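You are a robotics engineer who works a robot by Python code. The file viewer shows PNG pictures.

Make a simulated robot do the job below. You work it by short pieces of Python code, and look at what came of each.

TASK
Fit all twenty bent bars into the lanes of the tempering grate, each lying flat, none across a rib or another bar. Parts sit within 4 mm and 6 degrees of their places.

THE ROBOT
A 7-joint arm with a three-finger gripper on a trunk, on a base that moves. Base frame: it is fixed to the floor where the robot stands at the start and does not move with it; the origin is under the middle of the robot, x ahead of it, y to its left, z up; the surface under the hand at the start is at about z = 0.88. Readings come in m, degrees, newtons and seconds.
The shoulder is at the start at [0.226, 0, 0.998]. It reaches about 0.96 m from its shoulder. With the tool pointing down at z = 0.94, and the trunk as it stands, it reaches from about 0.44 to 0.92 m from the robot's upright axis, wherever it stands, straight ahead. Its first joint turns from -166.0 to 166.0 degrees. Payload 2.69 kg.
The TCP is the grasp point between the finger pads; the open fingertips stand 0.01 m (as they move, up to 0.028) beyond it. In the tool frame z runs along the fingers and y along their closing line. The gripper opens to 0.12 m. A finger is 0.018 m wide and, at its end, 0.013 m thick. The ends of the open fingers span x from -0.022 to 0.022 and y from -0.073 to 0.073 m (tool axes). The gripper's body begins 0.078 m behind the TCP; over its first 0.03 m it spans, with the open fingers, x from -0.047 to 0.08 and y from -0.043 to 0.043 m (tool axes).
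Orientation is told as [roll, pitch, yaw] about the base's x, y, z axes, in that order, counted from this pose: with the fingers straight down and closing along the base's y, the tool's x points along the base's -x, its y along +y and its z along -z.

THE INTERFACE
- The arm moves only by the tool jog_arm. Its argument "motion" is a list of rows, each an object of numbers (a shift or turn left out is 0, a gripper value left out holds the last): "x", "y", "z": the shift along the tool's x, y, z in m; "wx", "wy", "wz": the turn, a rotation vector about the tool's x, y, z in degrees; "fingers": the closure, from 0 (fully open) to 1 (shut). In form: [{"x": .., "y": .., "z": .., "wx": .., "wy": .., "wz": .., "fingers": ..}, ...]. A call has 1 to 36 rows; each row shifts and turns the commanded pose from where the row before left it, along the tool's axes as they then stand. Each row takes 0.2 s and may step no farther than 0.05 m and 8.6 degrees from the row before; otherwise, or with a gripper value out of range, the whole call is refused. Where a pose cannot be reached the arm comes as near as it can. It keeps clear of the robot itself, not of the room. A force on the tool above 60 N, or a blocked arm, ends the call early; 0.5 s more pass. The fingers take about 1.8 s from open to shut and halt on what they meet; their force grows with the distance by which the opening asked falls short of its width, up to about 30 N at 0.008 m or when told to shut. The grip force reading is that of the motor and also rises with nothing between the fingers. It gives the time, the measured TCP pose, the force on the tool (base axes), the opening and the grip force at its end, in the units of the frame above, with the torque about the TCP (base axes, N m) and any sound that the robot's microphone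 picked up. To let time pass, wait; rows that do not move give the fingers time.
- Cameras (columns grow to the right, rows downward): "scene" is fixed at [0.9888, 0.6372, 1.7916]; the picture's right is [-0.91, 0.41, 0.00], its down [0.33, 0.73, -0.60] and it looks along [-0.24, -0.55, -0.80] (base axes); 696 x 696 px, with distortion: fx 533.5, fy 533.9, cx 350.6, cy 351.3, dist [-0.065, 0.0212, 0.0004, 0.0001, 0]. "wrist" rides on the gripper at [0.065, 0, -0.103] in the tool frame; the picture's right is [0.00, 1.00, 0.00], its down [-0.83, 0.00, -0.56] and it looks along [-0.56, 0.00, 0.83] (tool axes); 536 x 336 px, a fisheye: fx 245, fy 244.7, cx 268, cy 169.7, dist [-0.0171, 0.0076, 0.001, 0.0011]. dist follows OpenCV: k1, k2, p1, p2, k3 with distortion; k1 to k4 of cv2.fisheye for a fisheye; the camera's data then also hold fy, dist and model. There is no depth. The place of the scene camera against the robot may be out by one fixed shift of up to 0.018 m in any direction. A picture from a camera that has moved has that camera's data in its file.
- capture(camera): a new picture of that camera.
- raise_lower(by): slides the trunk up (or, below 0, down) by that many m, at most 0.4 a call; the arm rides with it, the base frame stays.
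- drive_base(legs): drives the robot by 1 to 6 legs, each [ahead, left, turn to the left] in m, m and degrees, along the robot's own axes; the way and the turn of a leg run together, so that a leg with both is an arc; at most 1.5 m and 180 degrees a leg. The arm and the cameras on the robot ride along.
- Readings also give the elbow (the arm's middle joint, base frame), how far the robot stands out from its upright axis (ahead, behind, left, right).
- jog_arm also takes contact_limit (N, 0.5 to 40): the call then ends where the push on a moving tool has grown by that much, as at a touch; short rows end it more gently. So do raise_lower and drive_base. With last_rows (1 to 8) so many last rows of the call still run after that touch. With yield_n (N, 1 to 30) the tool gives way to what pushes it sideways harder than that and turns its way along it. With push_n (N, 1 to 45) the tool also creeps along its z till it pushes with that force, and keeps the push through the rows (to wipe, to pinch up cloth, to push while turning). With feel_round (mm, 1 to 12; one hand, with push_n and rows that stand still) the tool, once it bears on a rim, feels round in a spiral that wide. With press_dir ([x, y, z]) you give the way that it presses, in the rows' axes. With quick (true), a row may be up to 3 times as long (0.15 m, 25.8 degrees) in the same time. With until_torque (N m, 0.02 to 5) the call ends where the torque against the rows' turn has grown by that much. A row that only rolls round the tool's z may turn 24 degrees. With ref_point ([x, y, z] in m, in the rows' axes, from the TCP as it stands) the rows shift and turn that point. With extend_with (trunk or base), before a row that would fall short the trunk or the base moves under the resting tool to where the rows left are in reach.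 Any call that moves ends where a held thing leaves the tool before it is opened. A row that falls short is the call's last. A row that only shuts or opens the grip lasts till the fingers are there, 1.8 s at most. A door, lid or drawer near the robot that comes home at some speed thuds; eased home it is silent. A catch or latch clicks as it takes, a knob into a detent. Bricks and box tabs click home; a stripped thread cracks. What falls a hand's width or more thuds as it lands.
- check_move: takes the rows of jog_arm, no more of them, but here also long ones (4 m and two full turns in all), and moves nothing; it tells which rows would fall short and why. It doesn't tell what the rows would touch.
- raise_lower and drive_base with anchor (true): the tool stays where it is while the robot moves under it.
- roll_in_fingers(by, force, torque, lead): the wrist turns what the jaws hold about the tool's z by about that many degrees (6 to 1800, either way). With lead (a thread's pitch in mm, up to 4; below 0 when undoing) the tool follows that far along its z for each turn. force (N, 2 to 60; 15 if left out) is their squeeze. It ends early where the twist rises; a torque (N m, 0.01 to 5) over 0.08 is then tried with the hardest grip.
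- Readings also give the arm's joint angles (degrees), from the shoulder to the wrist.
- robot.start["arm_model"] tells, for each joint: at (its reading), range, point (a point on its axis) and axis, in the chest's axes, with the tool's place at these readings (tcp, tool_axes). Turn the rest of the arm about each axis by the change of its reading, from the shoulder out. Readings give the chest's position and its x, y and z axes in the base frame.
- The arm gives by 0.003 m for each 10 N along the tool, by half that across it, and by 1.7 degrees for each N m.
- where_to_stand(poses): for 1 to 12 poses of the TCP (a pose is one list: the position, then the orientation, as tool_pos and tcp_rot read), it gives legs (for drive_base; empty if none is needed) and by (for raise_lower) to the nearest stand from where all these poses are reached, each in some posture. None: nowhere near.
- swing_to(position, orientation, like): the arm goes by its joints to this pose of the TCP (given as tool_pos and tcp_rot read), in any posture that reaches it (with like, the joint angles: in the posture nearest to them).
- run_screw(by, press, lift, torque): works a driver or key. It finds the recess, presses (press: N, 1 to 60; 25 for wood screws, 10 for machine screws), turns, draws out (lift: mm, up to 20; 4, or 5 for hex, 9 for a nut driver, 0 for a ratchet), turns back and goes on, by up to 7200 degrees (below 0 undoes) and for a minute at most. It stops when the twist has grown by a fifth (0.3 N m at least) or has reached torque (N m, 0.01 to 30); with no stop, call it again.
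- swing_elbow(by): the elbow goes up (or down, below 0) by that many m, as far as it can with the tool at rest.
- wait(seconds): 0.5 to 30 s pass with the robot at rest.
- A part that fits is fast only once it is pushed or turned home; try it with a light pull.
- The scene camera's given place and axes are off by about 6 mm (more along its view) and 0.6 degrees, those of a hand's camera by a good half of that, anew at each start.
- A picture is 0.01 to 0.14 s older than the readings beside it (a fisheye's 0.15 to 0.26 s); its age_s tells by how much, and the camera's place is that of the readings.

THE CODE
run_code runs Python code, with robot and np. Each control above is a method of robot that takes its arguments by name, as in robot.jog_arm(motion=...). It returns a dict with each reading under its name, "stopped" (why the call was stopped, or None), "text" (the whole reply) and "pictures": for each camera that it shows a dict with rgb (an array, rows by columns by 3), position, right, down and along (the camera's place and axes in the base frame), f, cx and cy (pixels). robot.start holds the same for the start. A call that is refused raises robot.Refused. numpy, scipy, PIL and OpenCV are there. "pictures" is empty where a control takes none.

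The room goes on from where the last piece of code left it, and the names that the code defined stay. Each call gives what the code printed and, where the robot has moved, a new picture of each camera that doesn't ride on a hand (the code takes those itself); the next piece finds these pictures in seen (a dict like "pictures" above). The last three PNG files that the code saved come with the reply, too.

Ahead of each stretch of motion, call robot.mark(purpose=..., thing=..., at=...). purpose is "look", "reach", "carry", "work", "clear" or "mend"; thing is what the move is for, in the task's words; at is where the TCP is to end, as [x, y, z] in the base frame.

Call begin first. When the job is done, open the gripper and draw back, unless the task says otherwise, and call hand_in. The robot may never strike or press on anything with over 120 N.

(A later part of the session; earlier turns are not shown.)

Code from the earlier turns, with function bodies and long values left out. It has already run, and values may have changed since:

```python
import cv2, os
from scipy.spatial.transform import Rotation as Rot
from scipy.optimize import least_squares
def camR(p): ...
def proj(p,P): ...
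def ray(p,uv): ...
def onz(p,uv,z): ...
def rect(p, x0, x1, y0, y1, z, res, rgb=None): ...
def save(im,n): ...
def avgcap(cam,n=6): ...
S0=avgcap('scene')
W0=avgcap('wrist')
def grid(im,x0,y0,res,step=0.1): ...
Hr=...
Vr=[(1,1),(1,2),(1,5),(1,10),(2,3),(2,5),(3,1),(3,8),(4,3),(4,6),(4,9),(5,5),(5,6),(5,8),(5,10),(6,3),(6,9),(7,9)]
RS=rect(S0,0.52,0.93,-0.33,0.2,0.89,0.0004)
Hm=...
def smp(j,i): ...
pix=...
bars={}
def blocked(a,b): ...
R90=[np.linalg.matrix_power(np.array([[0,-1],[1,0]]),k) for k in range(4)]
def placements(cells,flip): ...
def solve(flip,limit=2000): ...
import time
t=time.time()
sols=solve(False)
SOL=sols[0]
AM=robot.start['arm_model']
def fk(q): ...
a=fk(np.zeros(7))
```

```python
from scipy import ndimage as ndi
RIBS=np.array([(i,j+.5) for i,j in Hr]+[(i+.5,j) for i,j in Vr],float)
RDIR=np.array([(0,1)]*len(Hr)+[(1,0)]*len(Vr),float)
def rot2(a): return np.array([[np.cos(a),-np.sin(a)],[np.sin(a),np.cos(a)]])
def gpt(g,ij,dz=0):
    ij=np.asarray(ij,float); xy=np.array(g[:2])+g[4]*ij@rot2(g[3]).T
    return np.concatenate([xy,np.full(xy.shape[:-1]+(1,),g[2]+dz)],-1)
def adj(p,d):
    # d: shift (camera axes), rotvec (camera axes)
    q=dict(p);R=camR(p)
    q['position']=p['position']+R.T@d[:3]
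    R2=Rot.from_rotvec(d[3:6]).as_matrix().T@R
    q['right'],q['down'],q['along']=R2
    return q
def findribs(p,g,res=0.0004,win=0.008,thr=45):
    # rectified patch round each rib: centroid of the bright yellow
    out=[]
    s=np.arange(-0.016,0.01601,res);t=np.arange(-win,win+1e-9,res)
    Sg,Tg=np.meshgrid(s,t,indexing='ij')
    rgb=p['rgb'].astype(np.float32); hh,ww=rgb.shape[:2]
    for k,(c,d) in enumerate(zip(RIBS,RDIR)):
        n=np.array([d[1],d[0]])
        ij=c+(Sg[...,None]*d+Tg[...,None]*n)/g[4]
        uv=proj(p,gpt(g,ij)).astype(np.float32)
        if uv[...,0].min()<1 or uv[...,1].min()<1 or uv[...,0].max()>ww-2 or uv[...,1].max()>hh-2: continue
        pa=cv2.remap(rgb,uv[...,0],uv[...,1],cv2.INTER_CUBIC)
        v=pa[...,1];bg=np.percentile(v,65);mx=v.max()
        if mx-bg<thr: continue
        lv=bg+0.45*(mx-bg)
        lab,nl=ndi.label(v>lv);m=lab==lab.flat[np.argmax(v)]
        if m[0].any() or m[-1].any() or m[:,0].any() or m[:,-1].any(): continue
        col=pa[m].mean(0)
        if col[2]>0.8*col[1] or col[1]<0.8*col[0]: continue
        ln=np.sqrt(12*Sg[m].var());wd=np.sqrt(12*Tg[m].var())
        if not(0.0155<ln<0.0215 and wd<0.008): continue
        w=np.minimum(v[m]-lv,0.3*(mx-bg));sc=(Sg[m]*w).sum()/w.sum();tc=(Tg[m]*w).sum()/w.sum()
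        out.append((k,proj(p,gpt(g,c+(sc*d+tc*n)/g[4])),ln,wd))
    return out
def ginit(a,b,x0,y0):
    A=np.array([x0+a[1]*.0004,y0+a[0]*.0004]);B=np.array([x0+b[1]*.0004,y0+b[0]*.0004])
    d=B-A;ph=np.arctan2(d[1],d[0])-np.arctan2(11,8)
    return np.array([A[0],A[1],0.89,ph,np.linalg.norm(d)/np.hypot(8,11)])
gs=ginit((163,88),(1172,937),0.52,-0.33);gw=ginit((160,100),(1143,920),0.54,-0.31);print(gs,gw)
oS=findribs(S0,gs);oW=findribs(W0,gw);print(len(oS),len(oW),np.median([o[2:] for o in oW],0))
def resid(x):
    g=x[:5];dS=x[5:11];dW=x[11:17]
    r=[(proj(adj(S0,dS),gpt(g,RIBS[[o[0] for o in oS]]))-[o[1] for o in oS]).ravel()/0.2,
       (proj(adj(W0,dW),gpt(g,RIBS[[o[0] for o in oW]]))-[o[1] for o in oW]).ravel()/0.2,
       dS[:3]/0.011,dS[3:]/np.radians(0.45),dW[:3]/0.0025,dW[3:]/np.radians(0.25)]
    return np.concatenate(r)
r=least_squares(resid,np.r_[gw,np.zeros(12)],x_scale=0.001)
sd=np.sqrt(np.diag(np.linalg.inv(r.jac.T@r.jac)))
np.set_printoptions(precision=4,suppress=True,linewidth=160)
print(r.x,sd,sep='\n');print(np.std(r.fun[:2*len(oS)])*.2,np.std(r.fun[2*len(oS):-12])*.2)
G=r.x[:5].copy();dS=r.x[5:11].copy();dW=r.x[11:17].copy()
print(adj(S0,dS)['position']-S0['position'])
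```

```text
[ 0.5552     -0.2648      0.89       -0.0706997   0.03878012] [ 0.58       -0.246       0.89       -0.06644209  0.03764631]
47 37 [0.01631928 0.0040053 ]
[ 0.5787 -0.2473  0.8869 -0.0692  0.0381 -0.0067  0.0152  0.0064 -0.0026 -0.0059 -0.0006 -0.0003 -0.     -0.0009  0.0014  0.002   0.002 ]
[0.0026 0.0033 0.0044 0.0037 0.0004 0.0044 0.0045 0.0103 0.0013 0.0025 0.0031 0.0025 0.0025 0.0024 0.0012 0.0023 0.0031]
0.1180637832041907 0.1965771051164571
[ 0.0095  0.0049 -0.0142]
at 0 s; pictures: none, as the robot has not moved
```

```python
R0=np.diag([-1.,1,-1])
def Rtool(rpy): return Rot.from_euler('xyz',rpy,degrees=True).as_matrix()@R0
LO=np.array([a[0] for a in AM['range']]);HI=np.array([a[1] for a in AM['range']])
def ik(pc,R,q0,w=1e-3):
    def f(q):
        p,Rq,_,_=fk(q)
        return np.r_[(p-pc)*1000,Rot.from_matrix(Rq@R.T).as_rotvec()*300,(q-q0)*w]
    r=least_squares(f,np.clip(q0,LO+1e-3,HI-1e-3),bounds=(LO,HI))
    return r.x,np.linalg.norm(r.fun[:6])
q=np.array(AM['at'])
for z in (0.91,0.98):
  for d in (0.2,0.24,0.28,0.34,0.42,0.5,0.58,0.64,0.68,0.70):
    qq,e=ik(np.array([0.1+d,0,z-0.998]),Rtool([0,0,0]),q,0.01)
    pts=fk(qq)[2]
    print(z,d,qq.round(0),round(e,2),'elbow',(pts[3]+[-0.1,0,0.998]).round(3))
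print(robot.check_move(motion=[{'z':0.185}])['text'])
print(robot.check_move(motion=[{'z':0.185,'x':-0.33,'y':0.076}]))
print(robot.check_move(motion=[{'z':0.185,'x':-0.36,'y':0.076}]))
```

```text
0.91 0.2 [-93. 123.  58. 147.  45.  78. 121.] 20.05 elbow [0.017 0.293 1.21 ]
0.91 0.24 [-71.  92.  57. 145.  61. 106. 101.] 0.0 elbow [0.147 0.329 1.028]
0.91 0.28 [-68.  93.  61. 139.  66. 106. 105.] 0.0 elbow [0.161 0.322 1.031]
0.91 0.34 [-64.  94.  66. 130.  71. 106. 111.] 0.0 elbow [0.185 0.308 1.038]
0.91 0.42 [-58.  96.  71. 115.  76. 104. 120.] 0.0 elbow [0.218 0.284 1.048]
0.91 0.5 [-50.  98.  75.  99.  80. 103. 129.] 0.0 elbow [0.254 0.25  1.057]
0.91 0.58 [-40.  99.  79.  80.  82. 102. 139.] 0.0 elbow [0.292 0.203 1.064]
0.91 0.64 [-31. 100.  82.  61.  85. 102. 149.] 0.0 elbow [0.321 0.152 1.068]
0.91 0.68 [-22. 101.  84.  43.  87. 102. 158.] 0.01 elbow [0.34  0.099 1.07 ]
0.91 0.7 [-14. 101.  86.  28.  88. 102. 166.] 0.02 elbow [0.35  0.054 1.071]
0.98 0.2 [-70.  97.  42. 143.  45. 110.  96.] 0.0 elbow [0.143 0.325 1.067]
0.98 0.24 [-68.  97.  47. 138.  52. 111. 100.] 0.0 elbow [0.158 0.318 1.065]
0.98 0.28 [-65.  97.  52. 133.  57. 112. 104.] 0.0 elbow [0.172 0.311 1.065]
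0.98 0.34 [-62.  98.  57. 123.  64. 111. 111.] 0.0 elbow [0.194 0.297 1.069]
0.98 0.42 [-56. 101.  64. 110.  70. 110. 120.] 0.0 elbow [0.224 0.272 1.079]
0.98 0.5 [-48. 103.  70.  93.  75. 109. 130.] 0.0 elbow [0.257 0.237 1.09 ]
0.98 0.58 [-38. 105.  75.  73.  79. 108. 141.] 0.0 elbow [0.293 0.187 1.099]
0.98 0.64 [-28. 106.  80.  53.  83. 107. 152.] 0.01 elbow [0.321 0.129 1.103]
0.98 0.68 [-16. 107.  84.  30.  86. 107. 164.] 0.02 elbow [0.34  0.059 1.106]
0.98 0.7 [ -8. 107.  85.  15.  90. 107. 172.] 7.99 elbow [0.345 0.012 1.105]
every row is in reach
{'stopped': None, 'text': 'every row is in reach', 'every row is in reach': '', 'pictures': {}}
{'stopped': None, 'text': 'every row is in reach', 'every row is in reach': '', 'pictures': {}}
at 0 s; pictures: scene
```

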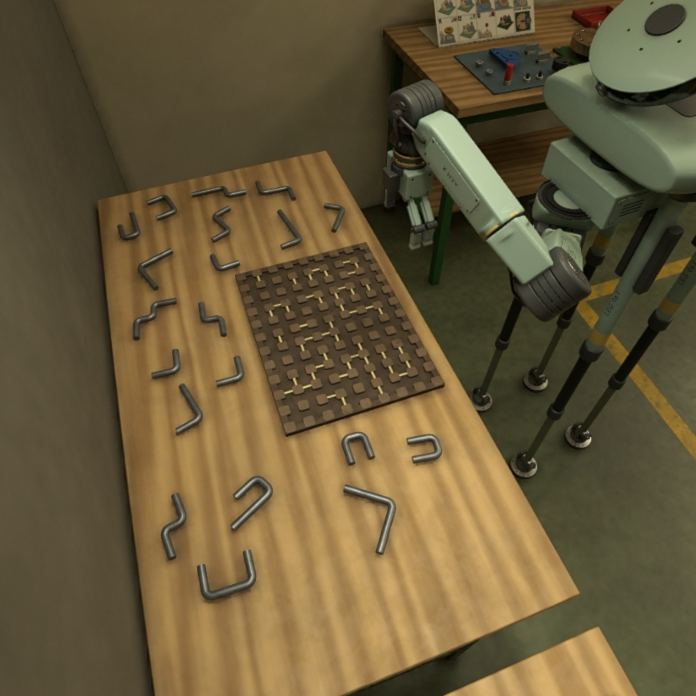

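```python
Sa=adj(S0,dS);Wa=adj(W0,dW)
def az(p,uv):
    v=ray(p,uv);return v[:,:2]/np.linalg.norm(v[:,:2],axis=1)[:,None]
a1=az(Sa,[(58,10),(90,100),(126,188)]);a2=az(Wa,[(3,217),(15,204),(28,191)]);print(a1,a2)
t=np.linalg.solve(np.c_[a1.mean(0),-a2.mean(0)],Wa['position'][:2]-Sa['position'][:2]);print('corner',Sa['position'][:2]+t[0]*a1.mean(0))
print('south wall foot',onz(Wa,[(47,12),(53,68)],0),onz(Sa,[(362,208),(385,204)],0))
print('table',onz(Sa,[(325,151),(579,593),(97,199),(153,690)],0.877))
ZT=0.877
BP=dict(r=0.006,e=0.0135,rb=0.010,a=0.038)
def centerline(k,bp=None,step=0.003):
    bp=bp or BP
    V=bars[k]['verts']*bp['a'];D=np.diff(V,axis=0);D=D/np.linalg.norm(D,axis=1)[:,None]
    pts=[];tan=[];rb=bp['rb']
    for i,d in enumerate(D):
        A=V[i]-d*bp['e'] if i==0 else V[i]+d*rb
        B=V[i+1]+d*bp['e'] if i==len(D)-1 else V[i+1]-d*rb
        n=int(round((bars[k]['n'][i]*0.038+(0.0135 if i==0 else -0.01)+(0.0135 if i==len(D)-1 else -0.01))/step))+1
        for s in np.linspace(0,1,n): pts.append(A+(B-A)*s);tan.append(d)
        if i<len(D)-1:
            d2=D[i+1];C=B+d2*rb
            for th in np.linspace(0,np.pi/2,7)[1:-1]:
                pts.append(C-d2*rb*np.cos(th)+d*rb*np.sin(th));tan.append(d*np.cos(th)+d2*np.sin(th))
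    z=np.zeros((len(pts),1))
    return np.c_[pts,z],np.c_[tan,z]
def pose2(x,y,th,z): return Rot.from_euler('z',th).as_matrix(),np.array([x,y,z])
ALS=np.linspace(0,2*np.pi,20,endpoint=False)
def rings(C,T,r,up):
    U=np.cross(T,up);return C[:,None]+r*(np.cos(ALS)[None,:,None]*U[:,None]+np.sin(ALS)[None,:,None]*up)
def silpts(p,k,R,t,bp=None):
    bp=bp or BP
    C,T=centerline(k,bp);C=C@R.T+t;T=T@R.T
    v=C-p['position'];n=np.cross(T,v);n/=np.linalg.norm(n,axis=1)[:,None]
    E=rings(C[[0,-1]],T[[0,-1]],bp['r'],R[:,2])
    return np.concatenate([C+bp['r']*n,C-bp['r']*n,E[0],E[1]])
def barmask(p,k,R,t,bp=None,ss=4,box=None):
    bp=bp or BP
    C,T=centerline(k,bp);C=C@R.T+t;T=T@R.T
    uv=proj(p,rings(C,T,bp['r']*1.006,R[:,2]))
    if box is None:
        lo=np.floor(uv.reshape(-1,2).min(0))-6;hi=np.ceil(uv.reshape(-1,2).max(0))+6
    else: lo,hi=box
    m=np.zeros((int((hi[1]-lo[1])*ss),int((hi[0]-lo[0])*ss)),np.uint8)
    for i in range(len(uv)-1):
        h=cv2.convexHull(np.round((uv[i:i+2].reshape(-1,2)-lo)*ss*16).astype(np.int32))
        cv2.fillConvexPoly(m,h,1,shift=4)
    return m,lo
def samp(im,uv):
    uv=np.asarray(uv,np.float32);sh=uv.shape[:-1];uv=uv.reshape(-1,1,2)
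    o=np.concatenate([cv2.remap(im,uv[i:i+30000,:,0],uv[i:i+30000,:,1],cv2.INTER_LINEAR,borderMode=cv2.BORDER_REPLICATE) for i in range(0,len(uv),30000)])
    return o.reshape(sh+im.shape[2:])
def contour(p,k,R,t,bp=None):
    ss=6;m,lo=barmask(p,k,R,t,bp,ss)
    sdf=(cv2.distanceTransform(1-m,cv2.DIST_L2,5)-cv2.distanceTransform(m,cv2.DIST_L2,5))/ss
    sdf=cv2.GaussianBlur(sdf,(0,0),2)
    gy,gx=np.gradient(sdf)
    uv=proj(p,silpts(p,k,R,t,bp));q=(uv-lo)*ss
    d=samp(sdf,q);n=np.stack([samp(gx,q),samp(gy,q)],-1);nn=np.linalg.norm(n,axis=1)
    ok=(d>-0.35)&(nn*ss>0.6)
    return np.nonzero(ok)[0],uv[ok],n[ok]/nn[ok,None]
def edges(F,uv,n,rng,minstr,bad=None):
    s=np.arange(-rng,rng+1e-6,0.25)
    Q=uv[:,None]+s[None,:,None]*n[:,None]
    g=samp(F,Q+0.75*n[:,None])-samp(F,Q-0.75*n[:,None])
    g=ndi.gaussian_filter1d(g,1.2,axis=1,mode='nearest')
    j=np.argmax(g*(1-0.25*(s/rng)**2),1);ar=np.arange(len(j))
    for _ in range(4):
        jj=np.clip(j,1,len(s)-2);j=jj+np.argmax(np.stack([g[ar,jj-1],g[ar,jj],g[ar,jj+1]]),0)-1
    ok=(j>0)&(j<len(s)-1);j=np.clip(j,1,len(s)-2)
    a,b,c=g[ar,j-1],g[ar,j],g[ar,j+1];o=s[j]+0.25*np.clip(0.5*(a-c)/(a-2*b+c-1e-9),-1,1)
    ok&=b>minstr
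    E=uv+o[:,None]*n
    ok&=(E[:,0]>2)&(E[:,1]>2)&(E[:,0]<F.shape[1]-3)&(E[:,1]<F.shape[0]-3)
    if bad is not None: ok&=samp(bad.astype(np.float32),E)<0.1
    return ok,E
def feat(p):
    c=p['rgb'].astype(np.float32);return c[...,0]-0.5*c[...,1]-0.4*c[...,2]
def fitbar(p,k,x0,mk,F,rngs=(4,3,2,1.5),minstr=6,bad=None,prior=None,fs=0.4):
    # mk(x)->(R,t,bp)
    x=np.array(x0,float)
    for rng in rngs:
        idx,uv,n=contour(p,k,*mk(x));ok,E=edges(F,uv,n,rng,minstr,bad)
        idx,n,E=idx[ok],n[ok],E[ok]
        def f(x):
            r=((proj(p,silpts(p,k,*mk(x))[idx])-E)*n).sum(1)
            return r if prior is None else np.r_[r,(x-x0)/np.array(prior)*0.3]
        r=least_squares(f,x,loss='soft_l1' if rng>2.5 else 'cauchy',f_scale=max(fs,rng/4),x_scale=0.001,diff_step=None);x=r.x
    return x,dict(idx=idx,n=n,E=E,res=r.fun[:len(idx)],uv=uv,J=r.jac)
FS=feat(S0)
for k,b in bars.items():
    P=onz(Sa,proj(S0,np.c_[b['P'],np.full(len(b['P']),0.885)]),ZT+0.006)[:,:2]
    V=b['verts']*0.038;V=V.astype(float);V[0]-=np.sign(V[1]-V[0])*.0135;V[-1]+=np.sign(V[-1]-V[-2])*.0135
    A=V-V.mean(0);B=P-P.mean(0);th=np.arctan2((A[:,0]*B[:,1]-A[:,1]*B[:,0]).sum(),(A*B).sum())
    t=P.mean(0)-rot2(th)@V.mean(0)
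    x,inf=fitbar(Sa,k,[t[0],t[1],th,0.006,0.0135,0.01,0.038],lambda x:pose2(x[0],x[1],x[2],ZT+0.006)+(dict(r=x[3],e=x[4],rb=x[5],a=x[6]),),FS,rngs=(2,1.5,1.2),prior=[1,1,1,.002,.003,.003,.0003])
    b['pose']=x[:3].copy();print(k,x,len(inf['idx']),inf['res'].std().round(2))
```

```text
[[ 0.0539 -0.9985]
 [ 0.0586 -0.9983]
 [ 0.0564 -0.9984]] [[ 0.3997 -0.9166]
 [ 0.4017 -0.9158]
 [ 0.405  -0.9143]]
corner [ 1.118  -1.4791]
south wall foot [[ 0.1613 -1.4029  0.    ]
 [ 0.532  -1.4268  0.    ]] [[ 0.0445 -1.3969  0.    ]
 [-0.0797 -1.3779  0.    ]]
table [[ 0.5049 -0.6766  0.877 ]
 [ 0.5926  0.6161  0.877 ]
 [ 1.1587 -0.7301  0.877 ]
 [ 1.2444  0.4746  0.877 ]]
1 [ 0.5942 -0.4274  2.4656  0.0071  0.0125  0.0133  0.038 ] 115 0.15
2 [ 0.7371 -0.5923  1.4806  0.0071  0.0117  0.0146  0.038 ] 145 0.16
3 [ 0.7204 -0.4469  1.6611  0.007   0.0131  0.012   0.0376] 141 0.16
4 [ 0.7914 -0.5809 -0.0743  0.0073  0.0123  0.0156  0.0382] 153 0.23
5 [ 0.8506 -0.526   0.3322  0.0072  0.0127  0.0142  0.038 ] 135 0.17
6 [ 0.8855 -0.3194  0.0537  0.0073  0.0122  0.0147  0.038 ] 96 0.23
7 [ 1.0213 -0.6471 -2.9761  0.0072  0.0123  0.0158  0.038 ] 142 0.25
8 [ 1.0803 -0.6034  1.5873  0.0071  0.0118  0.015   0.0379] 141 0.18
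9 [ 1.0261 -0.4269  0.2796  0.0071  0.0131  0.0166  0.038 ] 143 0.23
10 [ 1.0523 -0.2628 -0.1751  0.0071  0.0124  0.0137  0.0381] 145 0.17
11 [ 0.991  -0.2137  1.4254  0.0069  0.0126  0.0149  0.0381] 117 0.18
12 [ 0.9587 -0.0361  1.4755  0.007   0.0132  0.0138  0.038 ] 96 0.24
13 [ 1.0737 -0.1066  1.4375  0.007   0.013   0.0144  0.038 ] 94 0.19
14 [ 1.0768 -0.013   1.7688  0.0071  0.0138  0.0144  0.0378] 117 0.22
15 [ 1.0348  0.2354 -2.7236  0.007   0.0127  0.0129  0.0379] 140 0.26
16 [1.0579 0.3511 1.4769 0.0069 0.0132 0.0127 0.0382] 144 0.16
17 [1.143  0.2078 1.6547 0.007  0.0135 0.0128 0.0378] 118 0.17
18 [0.7088 0.2682 2.9247 0.0071 0.0128 0.0131 0.038 ] 118 0.23
19 [ 0.7955  0.2546 -1.6799  0.0069  0.0131  0.0135  0.038 ] 113 0.17
20 [0.855  0.3105 2.418  0.007  0.0134 0.0128 0.038 ] 139 0.19
at 0 s; pictures: none, as the robot has not moved
```

```python
import random,math
BP=dict(r=0.007,e=0.013,rb=0.014,a=0.038);ZT=0.877
for k,b in bars.items():
    x,inf=fitbar(Sa,k,b['pose'],lambda x:pose2(x[0],x[1],x[2],ZT+0.007)+(BP,),FS,rngs=(1.5,1.2)); b['pose']=x.copy()
def rectdist(P,x0,x1,y0,y1):
    dx=np.maximum(np.maximum(x0-P[:,0],P[:,0]-x1),0);dy=np.maximum(np.maximum(y0-P[:,1],P[:,1]-y1),0);return np.hypot(dx,dy)
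def outline(k):
    C,T=centerline(k,step=0.002);N=np.c_[-T[:,1],T[:,0]];C=C[:,:2];r=BP['r']
    s=np.linspace(-1,1,7)[:,None]
    return np.concatenate([C+r*N,C-r*N,C[0]+r*s*N[0],C[-1]+r*s*N[-1]])
def toolxy(P,c,yaw):
    # tool x = -(cos,sin) ; tool y = (-sin,cos)
    d=P-c;return np.c_[-(d[:,0]*np.cos(yaw)+d[:,1]*np.sin(yaw)),-d[:,0]*np.sin(yaw)+d[:,1]*np.cos(yaw)]
def fclear(P,w):
    return min(rectdist(P,-.009,.009,-w/2-.0135,-w/2).min(),rectdist(P,-.022,.022,w/2,w/2+.0135).min())
for k,b in bars.items():
    V=b['verts']*0.038;O=outline(k);C,T=centerline(k,step=0.002)
    wl=np.linalg.norm(np.diff(C,axis=0),axis=1);com=(((C[1:]+C[:-1])/2)[:,:2]*wl[:,None]).sum(0)/wl.sum();b['com']=com;b['len']=wl.sum()
    gr=[]
    for i in range(len(V)-1):
        L=np.linalg.norm(V[i+1]-V[i]);d=(V[i+1]-V[i])/L
        s0=-BP['e'] if i==0 else BP['rb'];s1=L+BP['e'] if i==len(V)-2 else L-BP['rb']
        for sg in (1,-1):
            yaw=np.arctan2(sg*d[1],sg*d[0]);best=None
            for s in np.arange(s0,s1,0.001):
                if s-0.015<s0 or s+0.015>s1: continue
                c=V[i]+d*s;P=toolxy(O,c,yaw)
                if min(fclear(P+[dx,0],0.0144) for dx in(-.005,.005))<0.00015: continue
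                if fclear(P,0.024)<0.0045: continue
                cm=toolxy(com[None],c,yaw)[0];m=b['len']*1.21*9.81
                cost=m*np.hypot(cm[0],1.5*cm[1])
                if best is None or cost<best['cost']-1e-9:
                    w=max(ww for ww in (0.024,0.028,0.032,0.036) if fclear(P,ww)>min(ww/2-0.0078,0.007))
                    best=dict(c=c,yaw=yaw,cost=cost,seg=i,cm=cm,w=w)
            if best: gr.append(best)
    b['gr']=gr
    print(k,[(g['seg'],round(g['cost'],3),(g['cm']*1000).round().tolist(),g['w']) for g in gr])
# places
slots=[]
for ids,pth in SOL:
    d={}
    for k in ids:
        d[k]=placements(bars[k]['cells'],False)[pth]
    slots.append(dict(ids=ids,path=pth,opt=d))
def slotpose(o,g=None):
    g=G if g is None else g
    f,r,i,j=o;t=gpt(g,[i+.5,j+.5]);return np.array([t[0],t[1],g[3]+r*np.pi/2])
def gripworld(pose,gr): return pose[:2]+rot2(pose[2])@gr['c'],pose[2]+gr['yaw']
```

```text
1 [(0, np.float64(0.077), [-19.0, -30.0], 0.036), (1, np.float64(0.023), [0.0, -10.0], 0.036), (1, np.float64(0.029), [-10.0, 10.0], 0.036)]
2 [(0, np.float64(0.126), [29.0, -38.0], 0.036), (1, np.float64(0.004), [2.0, -0.0], 0.036), (1, np.float64(0.004), [2.0, 0.0], 0.036), (2, np.float64(0.127), [30.0, -38.0], 0.036)]
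3 [(0, np.float64(0.023), [-0.0, -8.0], 0.036), (0, np.float64(0.023), [0.0, 8.0], 0.036), (1, np.float64(0.151), [22.0, -47.0], 0.036)]
4 [(0, np.float64(0.112), [-45.0, -23.0], 0.036), (2, np.float64(0.064), [24.0, 15.0], 0.036), (2, np.float64(0.051), [-14.0, -15.0], 0.036)]
5 [(0, np.float64(0.126), [29.0, -38.0], 0.036), (1, np.float64(0.004), [2.0, -0.0], 0.036), (1, np.float64(0.004), [2.0, 0.0], 0.036), (2, np.float64(0.127), [30.0, -38.0], 0.036)]
6 [(0, np.float64(0.029), [-15.0, -14.0], 0.036), (1, np.float64(0.03), [16.0, -14.0], 0.036)]
7 [(0, np.float64(0.115), [-13.0, -38.0], 0.036), (1, np.float64(0.047), [-0.0, -16.0], 0.036), (2, np.float64(0.116), [14.0, -38.0], 0.036)]
8 [(0, np.float64(0.043), [-0.0, -15.0], 0.024), (0, np.float64(0.046), [8.0, 15.0], 0.024), (2, np.float64(0.069), [0.0, -23.0], 0.024)]
9 [(0, np.float64(0.079), [-17.0, 23.0], 0.036), (0, np.float64(0.072), [6.0, -23.0], 0.036), (1, np.float64(0.079), [17.0, 23.0], 0.036), (1, np.float64(0.072), [-7.0, -23.0], 0.036)]
10 [(0, np.float64(0.112), [36.0, -31.0], 0.036), (3, np.float64(0.113), [-37.0, -31.0], 0.036)]
11 [(0, np.float64(0.062), [29.0, -19.0], 0.036), (2, np.float64(0.063), [30.0, -19.0], 0.036)]
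12 [(0, np.float64(0.029), [-15.0, -14.0], 0.036), (1, np.float64(0.03), [16.0, -14.0], 0.036)]
13 [(0, np.float64(0.029), [-15.0, -14.0], 0.036), (1, np.float64(0.03), [16.0, -14.0], 0.036)]
14 [(0, np.float64(0.023), [-0.0, -10.0], 0.036), (0, np.float64(0.029), [10.0, 10.0], 0.036), (1, np.float64(0.078), [20.0, -30.0], 0.036)]
15 [(0, np.float64(0.069), [-0.0, -23.0], 0.024), (2, np.float64(0.043), [0.0, -15.0], 0.024), (2, np.float64(0.046), [-8.0, 15.0], 0.024)]
16 [(0, np.float64(0.115), [-13.0, -38.0], 0.036), (1, np.float64(0.047), [-0.0, -16.0], 0.036), (2, np.float64(0.116), [14.0, -38.0], 0.036)]
17 [(0, np.float64(0.062), [-29.0, -19.0], 0.036), (2, np.float64(0.063), [-30.0, -19.0], 0.036)]
18 [(0, np.float64(0.045), [-8.0, -19.0], 0.024), (2, np.float64(0.046), [9.0, -19.0], 0.024)]
19 [(0, np.float64(0.045), [8.0, -19.0], 0.024), (2, np.float64(0.046), [-9.0, -19.0], 0.024)]
20 [(0, np.float64(0.072), [-6.0, -23.0], 0.036), (0, np.float64(0.079), [17.0, 23.0], 0.036), (1, np.float64(0.072), [7.0, -23.0], 0.036), (1, np.float64(0.079), [-17.0, 23.0], 0.036)]
at 0 s; pictures: none, as the robot has not moved
```

```python
DD=[0.24,0.28,0.34,0.42,0.5,0.58,0.64,0.68,0.70];F7=[101,105,111,120,130,140,150,161,168];F1=[70,67,63,57,49,39,30,20,13]
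def tab(T):
    t=np.interp(np.arange(0,2000)*0.001,DD,T).tolist();return lambda d:t[int(d*1000)]
f7=tab(F7);f1=tab(F1)
def edge_x(y): return 0.5049+(y+0.6766)*0.0678
def wall_x(y): return 1.1587+(y+0.7301)*0.0711
OUT={k:outline(k) for k in bars}
for si,s in enumerate(slots):
    k=s['ids'][0];ps=slotpose(s['opt'][k][0]);s['out']=OUT[k]@rot2(ps[2]).T+ps[:2]
OPT={}
for k,b in bars.items():
    for si,s in enumerate(slots):
        if k not in s['ids']: continue
        L=[]
        for oi,o in enumerate(s['opt'][k]):
            for gi,gr in enumerate(b['gr']):
                c1,y1=gripworld(b['pose'],gr);c2,y2=gripworld(slotpose(o),gr)
                corners=np.array([[-.05,-.06],[-.05,.06],[.095,.045],[.095,-.045],[0,.062],[0,-.062],[-.062,0]])
                wp=c1+np.c_[-corners[:,0],corners[:,1]]@rot2(y1).T
                wc=(wall_x(wp[:,1])-wp[:,0]).min()
                conf=[sj for sj,s2 in enumerate(slots) if sj!=si and fclear(toolxy(s2['out'],c2,y2),0.020)<0.004]
                L.append(dict(oi=oi,gi=gi,a=(c1[0],c1[1],math.degrees(y1)),b=(c2[0],c2[1],math.degrees(y2)),cost=gr['cost']*35+(100 if wc<0.015 else 0)+(1 if gr['w']<.03 and gr['cm'][1]>0 else 0),conf=conf,wc=wc))
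        OPT[k,si]=L
def posechk(P,S):
    dx=P[0]-S[0];dy=P[1]-S[1];d=math.hypot(dx,dy);a=math.degrees(math.atan2(dy,dx))
    pen=max(0,d-0.665)*2000+max(0,0.27-d)*2000+max(0,a+f1(d)-S[2]-88)*2+max(0,-(a-S[2])-85)*2
    j7=(f7(d)+a-P[2]+180)%360-180
    pen+=max(0,abs(j7)-158)*2
    return pen,f7(d)+a-j7,j7
def mv(p,y,q,y2): 
    d=math.hypot(p[0]-q[0],p[1]-q[1])/0.22;r=abs(y-y2)/40
    return max(d,r)+0.3*min(d,r)
def evalplan(st,verbose=False):
    order,cuts,slot,opt,stands=st['order'],st['cuts'],st['slot'],st['opt'],st['stands']
    SS=[(0.2228,0.0016,0)]+[tuple(s) for s in stands];cost=0
    for S in SS[1:]: cost+=max(0,S[0]-(edge_x(S[1])-0.055))*2000+abs(S[2])*0.03
    p=(0.567,-0.076);y=0;cur=0;done=set();j7p=104
    for n,k in enumerate(order):
        s=(n>=cuts[0])+(n>=cuts[1])
        if s!=cur:
            A=SS[cur];B=SS[s];an=math.radians(B[2]-A[2]);dx=p[0]-A[0];dy=p[1]-A[1]
            p=(B[0]+dx*math.cos(an)-dy*math.sin(an),B[1]+dx*math.sin(an)+dy*math.cos(an));y+=B[2]-A[2]
            cost+=math.hypot(A[0]-B[0],A[1]-B[1])/0.15;cur=s
            cost+=max(0,p[0]-wall_x(p[1])+0.16)*300
        L=OPT[k,slot[k]];o=L[opt[k]%len(L)]
        p1,y1,j1=posechk(o['a'],SS[s]);p2,y2,j2=posechk(o['b'],SS[s])
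        nc=sum(1 for c in o['conf'] if c in done)
        cost+=p1+p2+mv(p,y,o['a'],y1)+mv(o['a'],y1,o['b'],y2)*1.2+o['cost']+1.0*nc
        if verbose: print(s,k,'slot',slot[k],'g',o['gi'],'pick',np.round(o['a'][:2],3),round(y1),'d%.2f'%math.hypot(o['a'][0]-SS[s][0],o['a'][1]-SS[s][1]),'place',np.round(o['b'][:2],3),round(y2),'d%.2f'%math.hypot(o['b'][0]-SS[s][0],o['b'][1]-SS[s][1]),'j7',round(j1),round(j2),'pen',round(p1+p2,1),'tq',round(bars[k]['gr'][o['gi']]['cost'],3),'conf',nc,'wall',round(o['wc'],3))
        p=o['b'];y=y2;done.add(slot[k])
    return cost
def cp(st): return dict(order=list(st['order']),cuts=list(st['cuts']),slot=dict(st['slot']),opt=dict(st['opt']),stands=[list(s) for s in st['stands']])
def anneal(st,N,T0,T1,fix=0,fixst=0):
    c=evalplan(st);best=(c,cp(st))
    for it in range(N):
        T=T0*(T1/T0)**(it/N);s=cp(st);u=random.random();o=s['order']
        if u<0.35:
            i=random.randrange(fix,20);k=o.pop(i);s['cuts']=[x-(i<x) for x in s['cuts']]
            g=random.randrange(fixst,3);lo=max(fix,([0]+s['cuts'])[g]);hi=max(lo,(s['cuts']+[19])[g]);o.insert(random.randint(lo,hi),k)
            s['cuts']=[x+(m>=g) for m,x in enumerate(s['cuts'])]
            if random.random()<.5: s['opt'][k]=random.randrange(48)
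        elif u<0.45:
            i,j=random.randrange(fix,20),random.randrange(fix,20);o[i],o[j]=o[j],o[i]
        elif u<0.7: s['opt'][o[random.randrange(fix,20)]]=random.randrange(48)
        elif u<0.8:
            k=o[random.randrange(fix,20)];k2=random.choice(slots[s['slot'][k]]['ids'])
            if o.index(k2)<fix: continue
            s['slot'][k],s['slot'][k2]=s['slot'][k2],s['slot'][k];s['opt'][k]=random.randrange(48);s['opt'][k2]=random.randrange(48)
        else:
            if fixst>=2: continue
            S=s['stands'][random.randrange(fixst,2)];S[0]+=random.gauss(0,.008);S[1]+=random.gauss(0,.02);S[2]+=random.gauss(0,2)
        c2=evalplan(s)
        if c2<c or random.random()<math.exp((c-c2)/T):
            st,c=s,c2
            if c<best[0]: best=(c,cp(s))
    return best
slot0={};used=set()
for k in bars:
    si=[i for i,s in enumerate(slots) if k in s['ids'] and i not in used][0];slot0[k]=si;used.add(si)
N_=[15,16,17,20,14,12,13,11];S_=[2,4,5,6,7,8,9,10,3];res=[]
t=time.time()
for first in (0,1):
    st=dict(order=[1,18,19]+(N_+S_ if first else S_+N_),cuts=[3,3+(8 if first else 9)],slot=dict(slot0),opt={k:0 for k in bars},stands=[[0.5,0.3,0],[0.46,-0.35,10]][::1 if first else -1])
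    res.append(anneal(st,120000,6,0.1));print(res[-1][0],res[-1][1]['stands'],time.time()-t)
PL=min(res,key=lambda r:r[0])[1];evalplan(PL,True)
```

```text
145.24839365236932 [[0.4585675175979263, -0.328909194279643, 38.580957171525625], [0.4921840213327436, 0.35748831662019764, 2.26593148226664]] 18.311784744262695
144.51337414472783 [[0.4975258504044855, 0.3643695031198219, -4.5304390927111795], [0.46362231283539673, -0.31719973247563066, 31.085722729455583]] 38.199174880981445
0 1 slot 2 g 1 pick [ 0.584 -0.379] 51 d0.52 place [0.617 0.029] 86 d0.40 j7 35 35 pen 0 tq 0.023 conf 0 wall 0.522
0 19 slot 4 g 0 pick [0.795 0.246] 84 d0.62 place [ 0.606 -0.124] 86 d0.40 j7 86 14 pen 0 tq 0.045 conf 0 wall 0.371
0 3 slot 13 g 0 pick [ 0.715 -0.38 ] 95 d0.62 place [ 0.874 -0.125] 266 d0.66 j7 14 -121 pen 0 tq 0.023 conf 0 wall 0.407
0 18 slot 7 g 0 pick [0.7   0.271] 168 d0.55 place [0.784 0.102] -4 d0.57 j7 -2 153 pen 0 tq 0.045 conf 0 wall 0.429
1 16 slot 1 g 1 pick [1.099 0.386] -5 d0.60 place [0.663 0.148] -4 d0.27 j7 151 56 pen 0 tq 0.047 conf 0 wall 0.077
1 15 slot 0 g 1 pick [1.014 0.268] 24 d0.53 place [0.658 0.066] 86 d0.34 j7 99 -37 pen 0 tq 0.043 conf 0 wall 0.143
1 20 slot 18 g 2 pick [0.818 0.384] 49 d0.32 place [ 0.754 -0.21 ] 86 d0.63 j7 64 -4 pen 0 tq 0.072 conf 0 wall 0.341
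1 14 slot 6 g 0 pick [1.068 0.032] 101 d0.66 place [0.737 0.113] 86 d0.35 j7 24 -21 pen 0 tq 0.023 conf 1 wall 0.076
1 17 slot 10 g 0 pick [1.142 0.217] 95 d0.66 place [ 0.649 -0.195] -4 d0.58 j7 48 69 pen 0 tq 0.062 conf 0 wall 0.023
1 12 slot 5 g 1 pick [ 0.992 -0.   ] -5 d0.61 place [ 0.601 -0.2  ] 86 d0.57 j7 115 -26 pen 0 tq 0.03 conf 1 wall 0.156
2 7 slot 16 g 1 pick [ 0.978 -0.614] 99 d0.59 place [ 0.762 -0.088] 86 d0.38 j7 13 67 pen 0 tq 0.047 conf 0 wall 0.124
2 13 slot 9 g 0 pick [ 1.075 -0.097] 82 d0.65 place [ 0.689 -0.159] -4 d0.28 j7 90 143 pen 0 tq 0.029 conf 0 wall 0.066
2 6 slot 17 g 0 pick [ 0.895 -0.318] 3 d0.43 place [ 0.809 -0.091] -4 d0.41 j7 119 156 pen 0 tq 0.029 conf 0 wall 0.232
2 9 slot 14 g 0 pick [ 1.061 -0.416] 16 d0.60 place [ 0.724 -0.087] 86 d0.35 j7 119 67 pen 0 tq 0.079 conf 0 wall 0.053
2 11 slot 15 g 1 pick [ 0.963 -0.14 ] 82 d0.53 place [ 0.699 -0.007] 176 d0.39 j7 72 -7 pen 0 tq 0.063 conf 0 wall 0.174
2 2 slot 3 g 1 pick [ 0.701 -0.55 ] 175 d0.33 place [ 0.646 -0.08 ] 176 d0.30 j7 -109 -17 pen 0 tq 0.004 conf 1 wall 0.374
2 5 slot 19 g 1 pick [ 0.874 -0.475] 109 d0.44 place [ 0.828 -0.207] 176 d0.38 j7 -8 -44 pen 0 tq 0.004 conf 0 wall 0.224
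2 10 slot 12 g 0 pick [ 1.061 -0.263] 170 d0.60 place [ 0.776 -0.012] 176 d0.44 j7 -22 -10 pen 0 tq 0.112 conf 0 wall 0.031
2 4 slot 11 g 2 pick [ 0.857 -0.623] 176 d0.50 place [0.883 0.01 ] 266 d0.53 j7 -84 -94 pen 0 tq 0.051 conf 0 wall 0.214
2 8 slot 8 g 1 pick [ 1.08  -0.566] 271 d0.66 place [0.852 0.135] 176 d0.60 j7 -136 16 pen 0 tq 0.046 conf 0 wall 0.026
at 0 s; pictures: none, as the robot has not moved
```

```python
LAST=robot.start;LOG=[]
def pose(r=None):
    r=r or LAST;return np.array(r['tool_pos']),Rtool(r['tcp_rot'])
def Ryaw(y): return Rtool([0,0,y])
def mkrows(wps,start=None):
    p,R=start or pose();rows=[]
    for w in wps:
        d=R.T@(w[0]-p);v=Rot.from_matrix(R.T@w[1]).as_rotvec(degrees=True)
        row=dict(x=float(d[0]),y=float(d[1]),z=float(d[2]),wx=float(v[0]),wy=float(v[1]),wz=float(v[2]))
        if len(w)>2 and w[2] is not None: row['fingers']=float(w[2])
        rows.append(row);p,R=w[0],w[1]
    return rows
def brief(r):
    return 't%.1f pos %s rot %s F %s T %s open %.4f gf %.1f q %s elb %s trunk %s stop=%s'%(r['time_s'],r['tool_pos'],r['tcp_rot'],r['force'],r['torque'],r['opening'],r['gripper_force'],r['joint angles'],r['elbow'],r['trunk travel left (down, up)'][1],r['stopped'])
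KN=set(robot.start)
def note(r,quiet=False):
    global LAST
    LAST=r;LOG.append({k:v for k,v in r.items() if k!='pictures'})
    if not quiet or r['stopped']: print(brief(r))
    ex={k:v for k,v in r.items() if k not in KN}
    if ex: print('   extra',ex)
    return r
def jog(rows,quiet=False,**kw): return note(robot.jog_arm(motion=rows,**kw),quiet)
def curyaw(): return LAST['tcp_rot'][2]
def arc(p0,y0,p1,y1,h0=0.0,h1=0.0,vmax=0.044,wmax=8.0,ease=2):
    # a Bezier arc from p0 to p1; yaw follows the way along
    t=np.linspace(0,1,400)[:,None];up=np.array([0,0,1.])
    c0=p0+up*h0 if h0 else p0+(p1-p0)*[.33,.33,.1];c1=p1+up*h1 if h1 else p1-(p1-p0)*[.33,.33,.33]
    P=(1-t)**3*p0+3*t*(1-t)**2*c0+3*t*t*(1-t)*c1+t**3*p1
    D=p1[:2]-p0[:2];h=((P[:,:2]-p0[:2])@D/(D@D)) if D@D>1e-6 else (3*t*t-2*t**3)[:,0]
    Y=y0+(y1-y0)*h
    c=np.r_[0,np.cumsum(np.maximum(np.linalg.norm(np.diff(P,axis=0),axis=1)/vmax,np.abs(np.diff(Y))/wmax))]
    tail=[0.7,0.35][-ease:] if ease else [];head=[0.6]
    n=max(0,int(np.ceil(c[-1]-sum(tail)-sum(head))));w=np.array(head+[1]*n+tail);s=np.cumsum(w)/w.sum()*c[-1]
    return [(np.array([np.interp(a,c,P[:,i]) for i in range(3)]),np.interp(a,c,Y)) for a in s]
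def level(wps,f=None,R=None):
    # yaw way points to poses; a lean that the hand has now fades out on the way
    Rn=pose()[1];lean=Rot.from_matrix(Rn@Ryaw(curyaw()).T).as_rotvec();n=len(wps)
    return [(p,Rot.from_rotvec(lean*(1-(i+1)/n)).as_matrix()@Ryaw(y),f) for i,(p,y) in enumerate(wps)]
def wcap(n=3):
    q=avgcap('wrist',n);q['tool']=pose();q['opening']=LAST['opening'];return q
def planned(k):
    L=OPT[k,PL['slot'][k]];o=L[PL['opt'][k]%len(L)];return bars[k]['gr'][o['gi']],slots[PL['slot'][k]]['opt'][k][o['oi']]
k=1;gr,so=planned(k);c,y=gripworld(bars[k]['pose'],gr);y=(np.degrees(y)+90)%360-90
tgt=np.r_[c,0.965];print(tgt,y)
rows=mkrows(level(arc(pose()[0],0,tgt,y,0,0.06),0.70));print(len(rows),robot.check_move(motion=rows)['text'])
robot.mark(purpose='reach',thing='bent bar',at=[float(c[0]),float(c[1]),0.908])
r=jog(rows);print(r['pictures'].keys())
W1=wcap();print(W1['sd'])
def mount(q):
    p,R=q['tool'];return R.T@(q['position']-p),camR(q)@R
W0['tool']=pose(robot.start);print(mount(W0),mount(W1),sep='\n')
save(cv2.resize(W1['rgb'],None,fx=3,fy=3,interpolation=cv2.INTER_CUBIC),'w.png')
```

```text
[ 0.5837 -0.379   0.965 ] 51.13950712065184
10 every row is in reach
t2.5 pos [0.5843, -0.3794, 0.9663] rot [0.0, -0.1, 51.3] F [-0.3, 0.0, 0.0] T [-0.02, 0.06, 0.04] open 0.0361 gf 0.1 q [-1.7, 112.2, 81.7, 89.6, 67.6, 97.9, 37.6] elb [0.5596, -0.024, 1.1408] trunk 0.038 stop=None
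   extra {"joints allow a turn about the tool's z of": [130.0, -210.0]}
dict_keys([])
1.2064123401936742
(array([ 0.0649, -0.0001, -0.1026]), array([[ 0.0033,  1.    , -0.0001],
       [-0.8309,  0.0027, -0.5564],
       [-0.5564,  0.0019,  0.8309]]))
(array([ 0.0663, -0.0005, -0.1026]), array([[ 0.0035,  1.    , -0.0008],
       [-0.8316,  0.0025, -0.5554],
       [-0.5554,  0.0026,  0.8316]]))
at 2 s; pictures: scene, w.png
```

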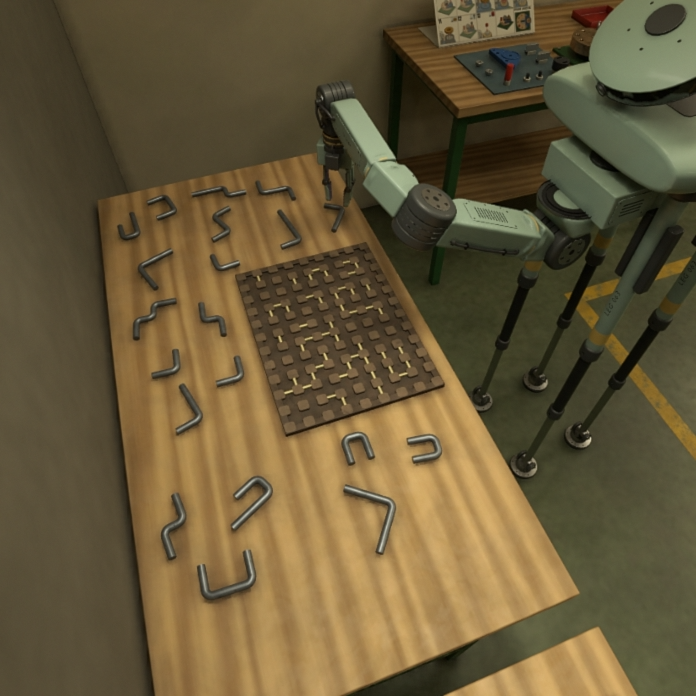

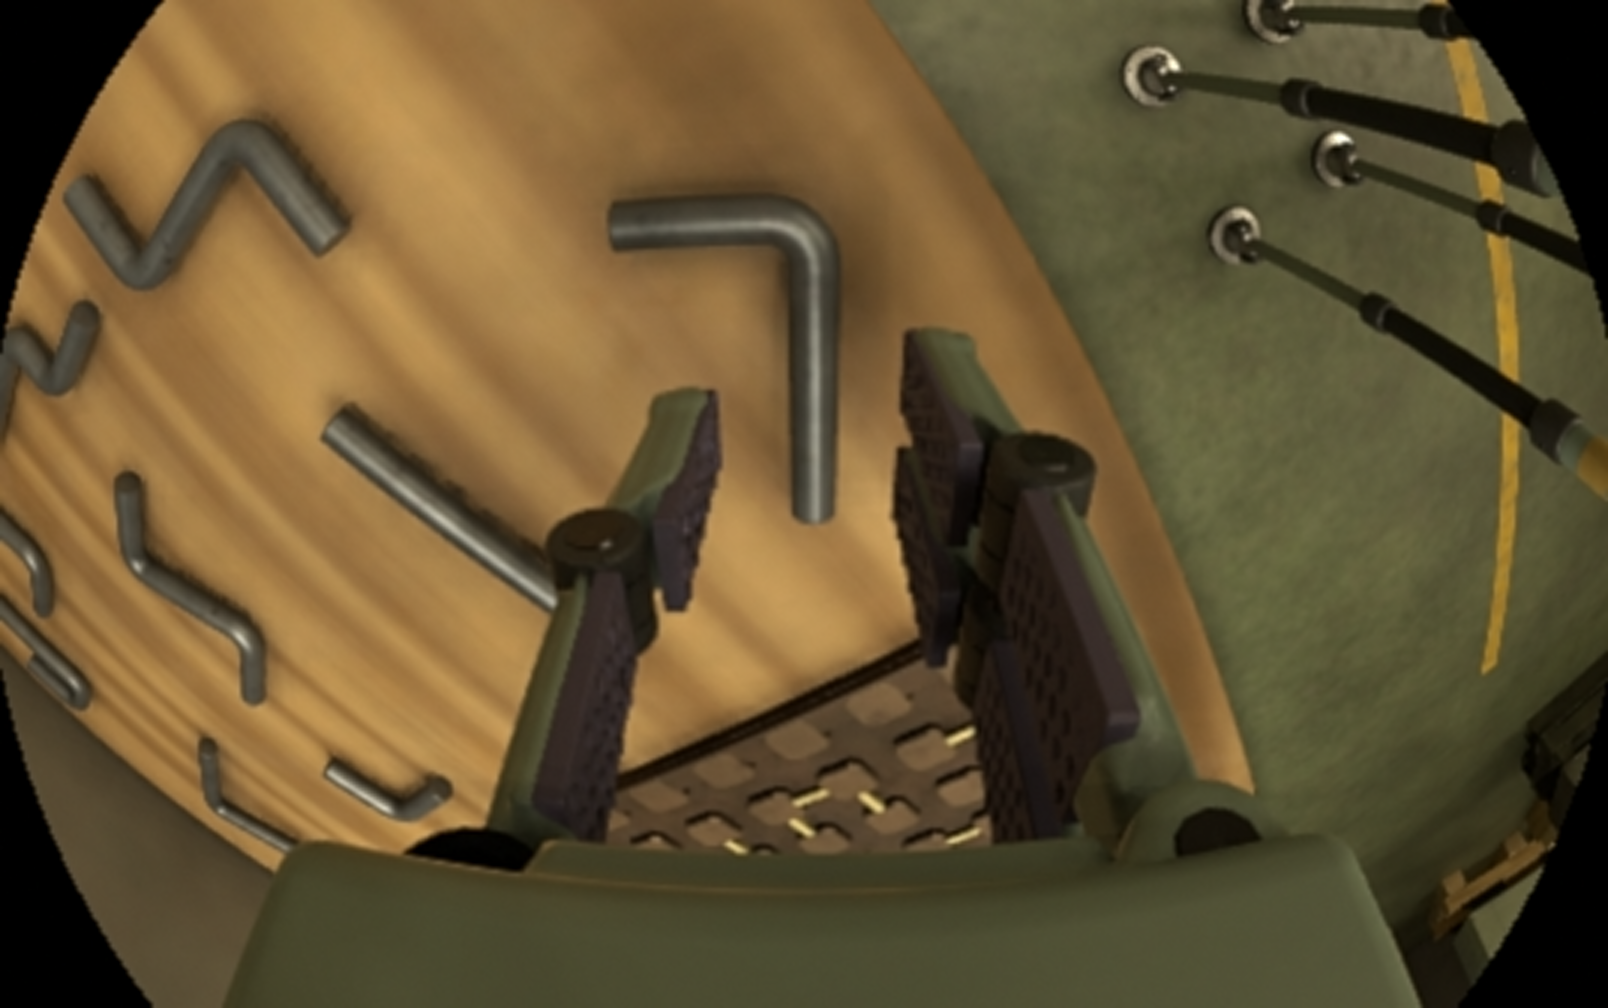

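```python
for i in range(3):
    c_=robot.capture(camera='wrist');q=c_['pictures']['wrist'];print(q['position'],q['along'],q['right'],q['age_s'])
print({k:v for k,v in c_.items() if k!='pictures'})
W1=wcap(4);print(W1['sd'],mount(W1))
MT,MR=mount(W0)
def camtool(q):
    R=camR(q).T@MR;return q['position']-R@MT,R
p_,R_=camtool(W1);print(p_,Rot.from_matrix(R_@R0).as_euler('xyz',degrees=True))
def drawfit(q,infs,name,sc=3,box=None,gain=1):
    im=np.clip(cv2.resize(q['rgb'],None,fx=sc,fy=sc,interpolation=cv2.INTER_CUBIC)*gain,0,255).astype(np.uint8)
    for inf in infs:
        for u in inf['uv']: cv2.circle(im,tuple(np.round(((u+.5)*sc-.5)*8).astype(int)),6,(0,255,0),-1,shift=3)
        for u in inf.get('E',[]): cv2.circle(im,tuple(np.round(((u+.5)*sc-.5)*8).astype(int)),6,(255,0,0),-1,shift=3)
    if box: im=im[box[1]*sc:box[3]*sc,box[0]*sc:box[2]*sc]
    if name: save(im,name)
    return im
W1a=adj(W1,dW);F1_=feat(W1)
x,inf=fitbar(W1a,1,np.r_[bars[1]['pose'],.007,.013,.014,ZT],lambda x:pose2(x[0],x[1],x[2],x[6]+x[3])+(dict(r=x[3],e=x[4],rb=x[5],a=.038),),F1_,rngs=(8,5,3,2,1.5),prior=[1,1,1,.002,.003,.003,.003])
print(x,bars[1]['pose'],inf['res'].std())
drawfit(W1,[inf],'w.png',8,(190,50,340,190))
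```

```text
[ 0.5431 -0.4316  1.0688] [ 0.3461  0.4362 -0.8306] [-0.7827  0.6225  0.0008] 0.207
[ 0.5431 -0.4316  1.0688] [ 0.3461  0.4362 -0.8306] [-0.7827  0.6225  0.0008] 0.207
[ 0.5431 -0.4316  1.0688] [ 0.3461  0.4362 -0.8306] [-0.7827  0.6225  0.0008] 0.207
{'stopped': None, 'text': 'taken', 'taken': ''}
1.636437767738952 (array([ 0.0663, -0.0005, -0.1026]), array([[ 0.0035,  1.    , -0.0008],
       [-0.8316,  0.0025, -0.5554],
       [-0.5554,  0.0026,  0.8316]]))
[ 0.5836 -0.3808  0.9662] [ 0.0407 -0.0286 51.3168]
[ 0.5932 -0.4256  2.4735  0.0068  0.0136  0.0125  0.875 ] [ 0.5944 -0.4262  2.4633] 0.2688051821487063
at 2 s; pictures: w.png
```

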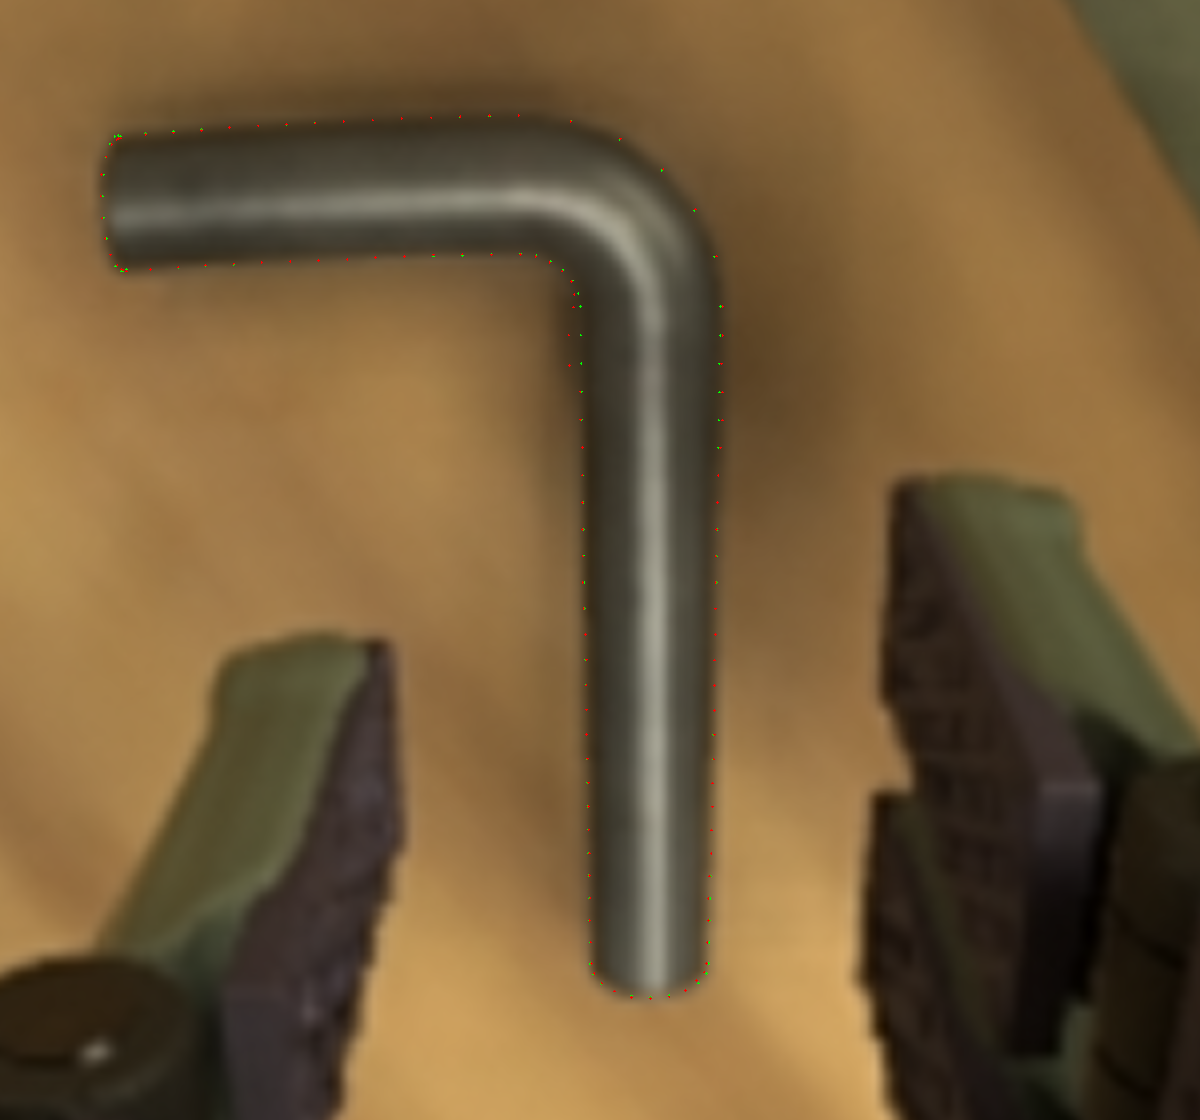

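```python
def gripmask(q):
    # rough mask of the gripper: green shell and dark pads, joined to the lower edge of the picture
    c=cv2.GaussianBlur(q['rgb'].astype(np.float32),(0,0),0.7)
    return c
VIEWS=[]
def barobs(q,qa,k,rngs=(5,3,2,1.5),bad=None,minfrac=0.6,start=None):
    x,inf=fitbar(qa,k,bars[k]['pose'] if start is None else start,lambda x:pose2(x[0],x[1],x[2],ZT+BP['r'])+(BP,),feat(q),rngs=rngs,bad=bad,prior=[.02,.02,.3])
    inf['x']=x;inf['k']=k;inf['good']=(np.abs(inf['res'])<0.6).sum()/len(inf['uv']);return inf
BP=dict(r=0.0069,e=0.0134,rb=0.0127,a=0.038);ZT=0.875
VIEWS.append(dict(q=S0,cam='S',ribs=oS,bars=[barobs(S0,Sa,k,(2.5,1.5,1.2)) for k in bars]))
VIEWS.append(dict(q=W0,cam='W',ribs=oW,bars=[barobs(W0,Wa,k,(3,2,1.2)) for k in (1,2,11,12)]))
VIEWS.append(dict(q=W1,cam='W',ribs=findribs(W1a,G),bars=[barobs(W1,W1a,k) for k in (1,2,5,6)]))
for v in VIEWS[1:]: print(len(v['ribs']),[(b['k'],round(b['good'],2)) for b in v['bars']])
a=cv2.resize(W0['rgb'][110:200,130:190],None,fx=10,fy=10,interpolation=cv2.INTER_CUBIC)
b=cv2.resize(W0['rgb'][110:200,355:415],None,fx=10,fy=10,interpolation=cv2.INTER_CUBIC)
save(np.concatenate([a,b],1)*1.5,'f0.png')
save(cv2.resize(W1['rgb'][100:190,210:330],None,fx=10,fy=10,interpolation=cv2.INTER_CUBIC)*1.5,'f1.png')
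```

```text
37 [(1, np.float64(0.91)), (2, np.float64(0.94)), (11, np.float64(0.95)), (12, np.float64(0.97))]
4 [(1, np.float64(0.98)), (2, np.float64(0.69)), (5, np.float64(0.76)), (6, np.float64(0.82))]
at 2 s; pictures: f0.png, f1.png
```

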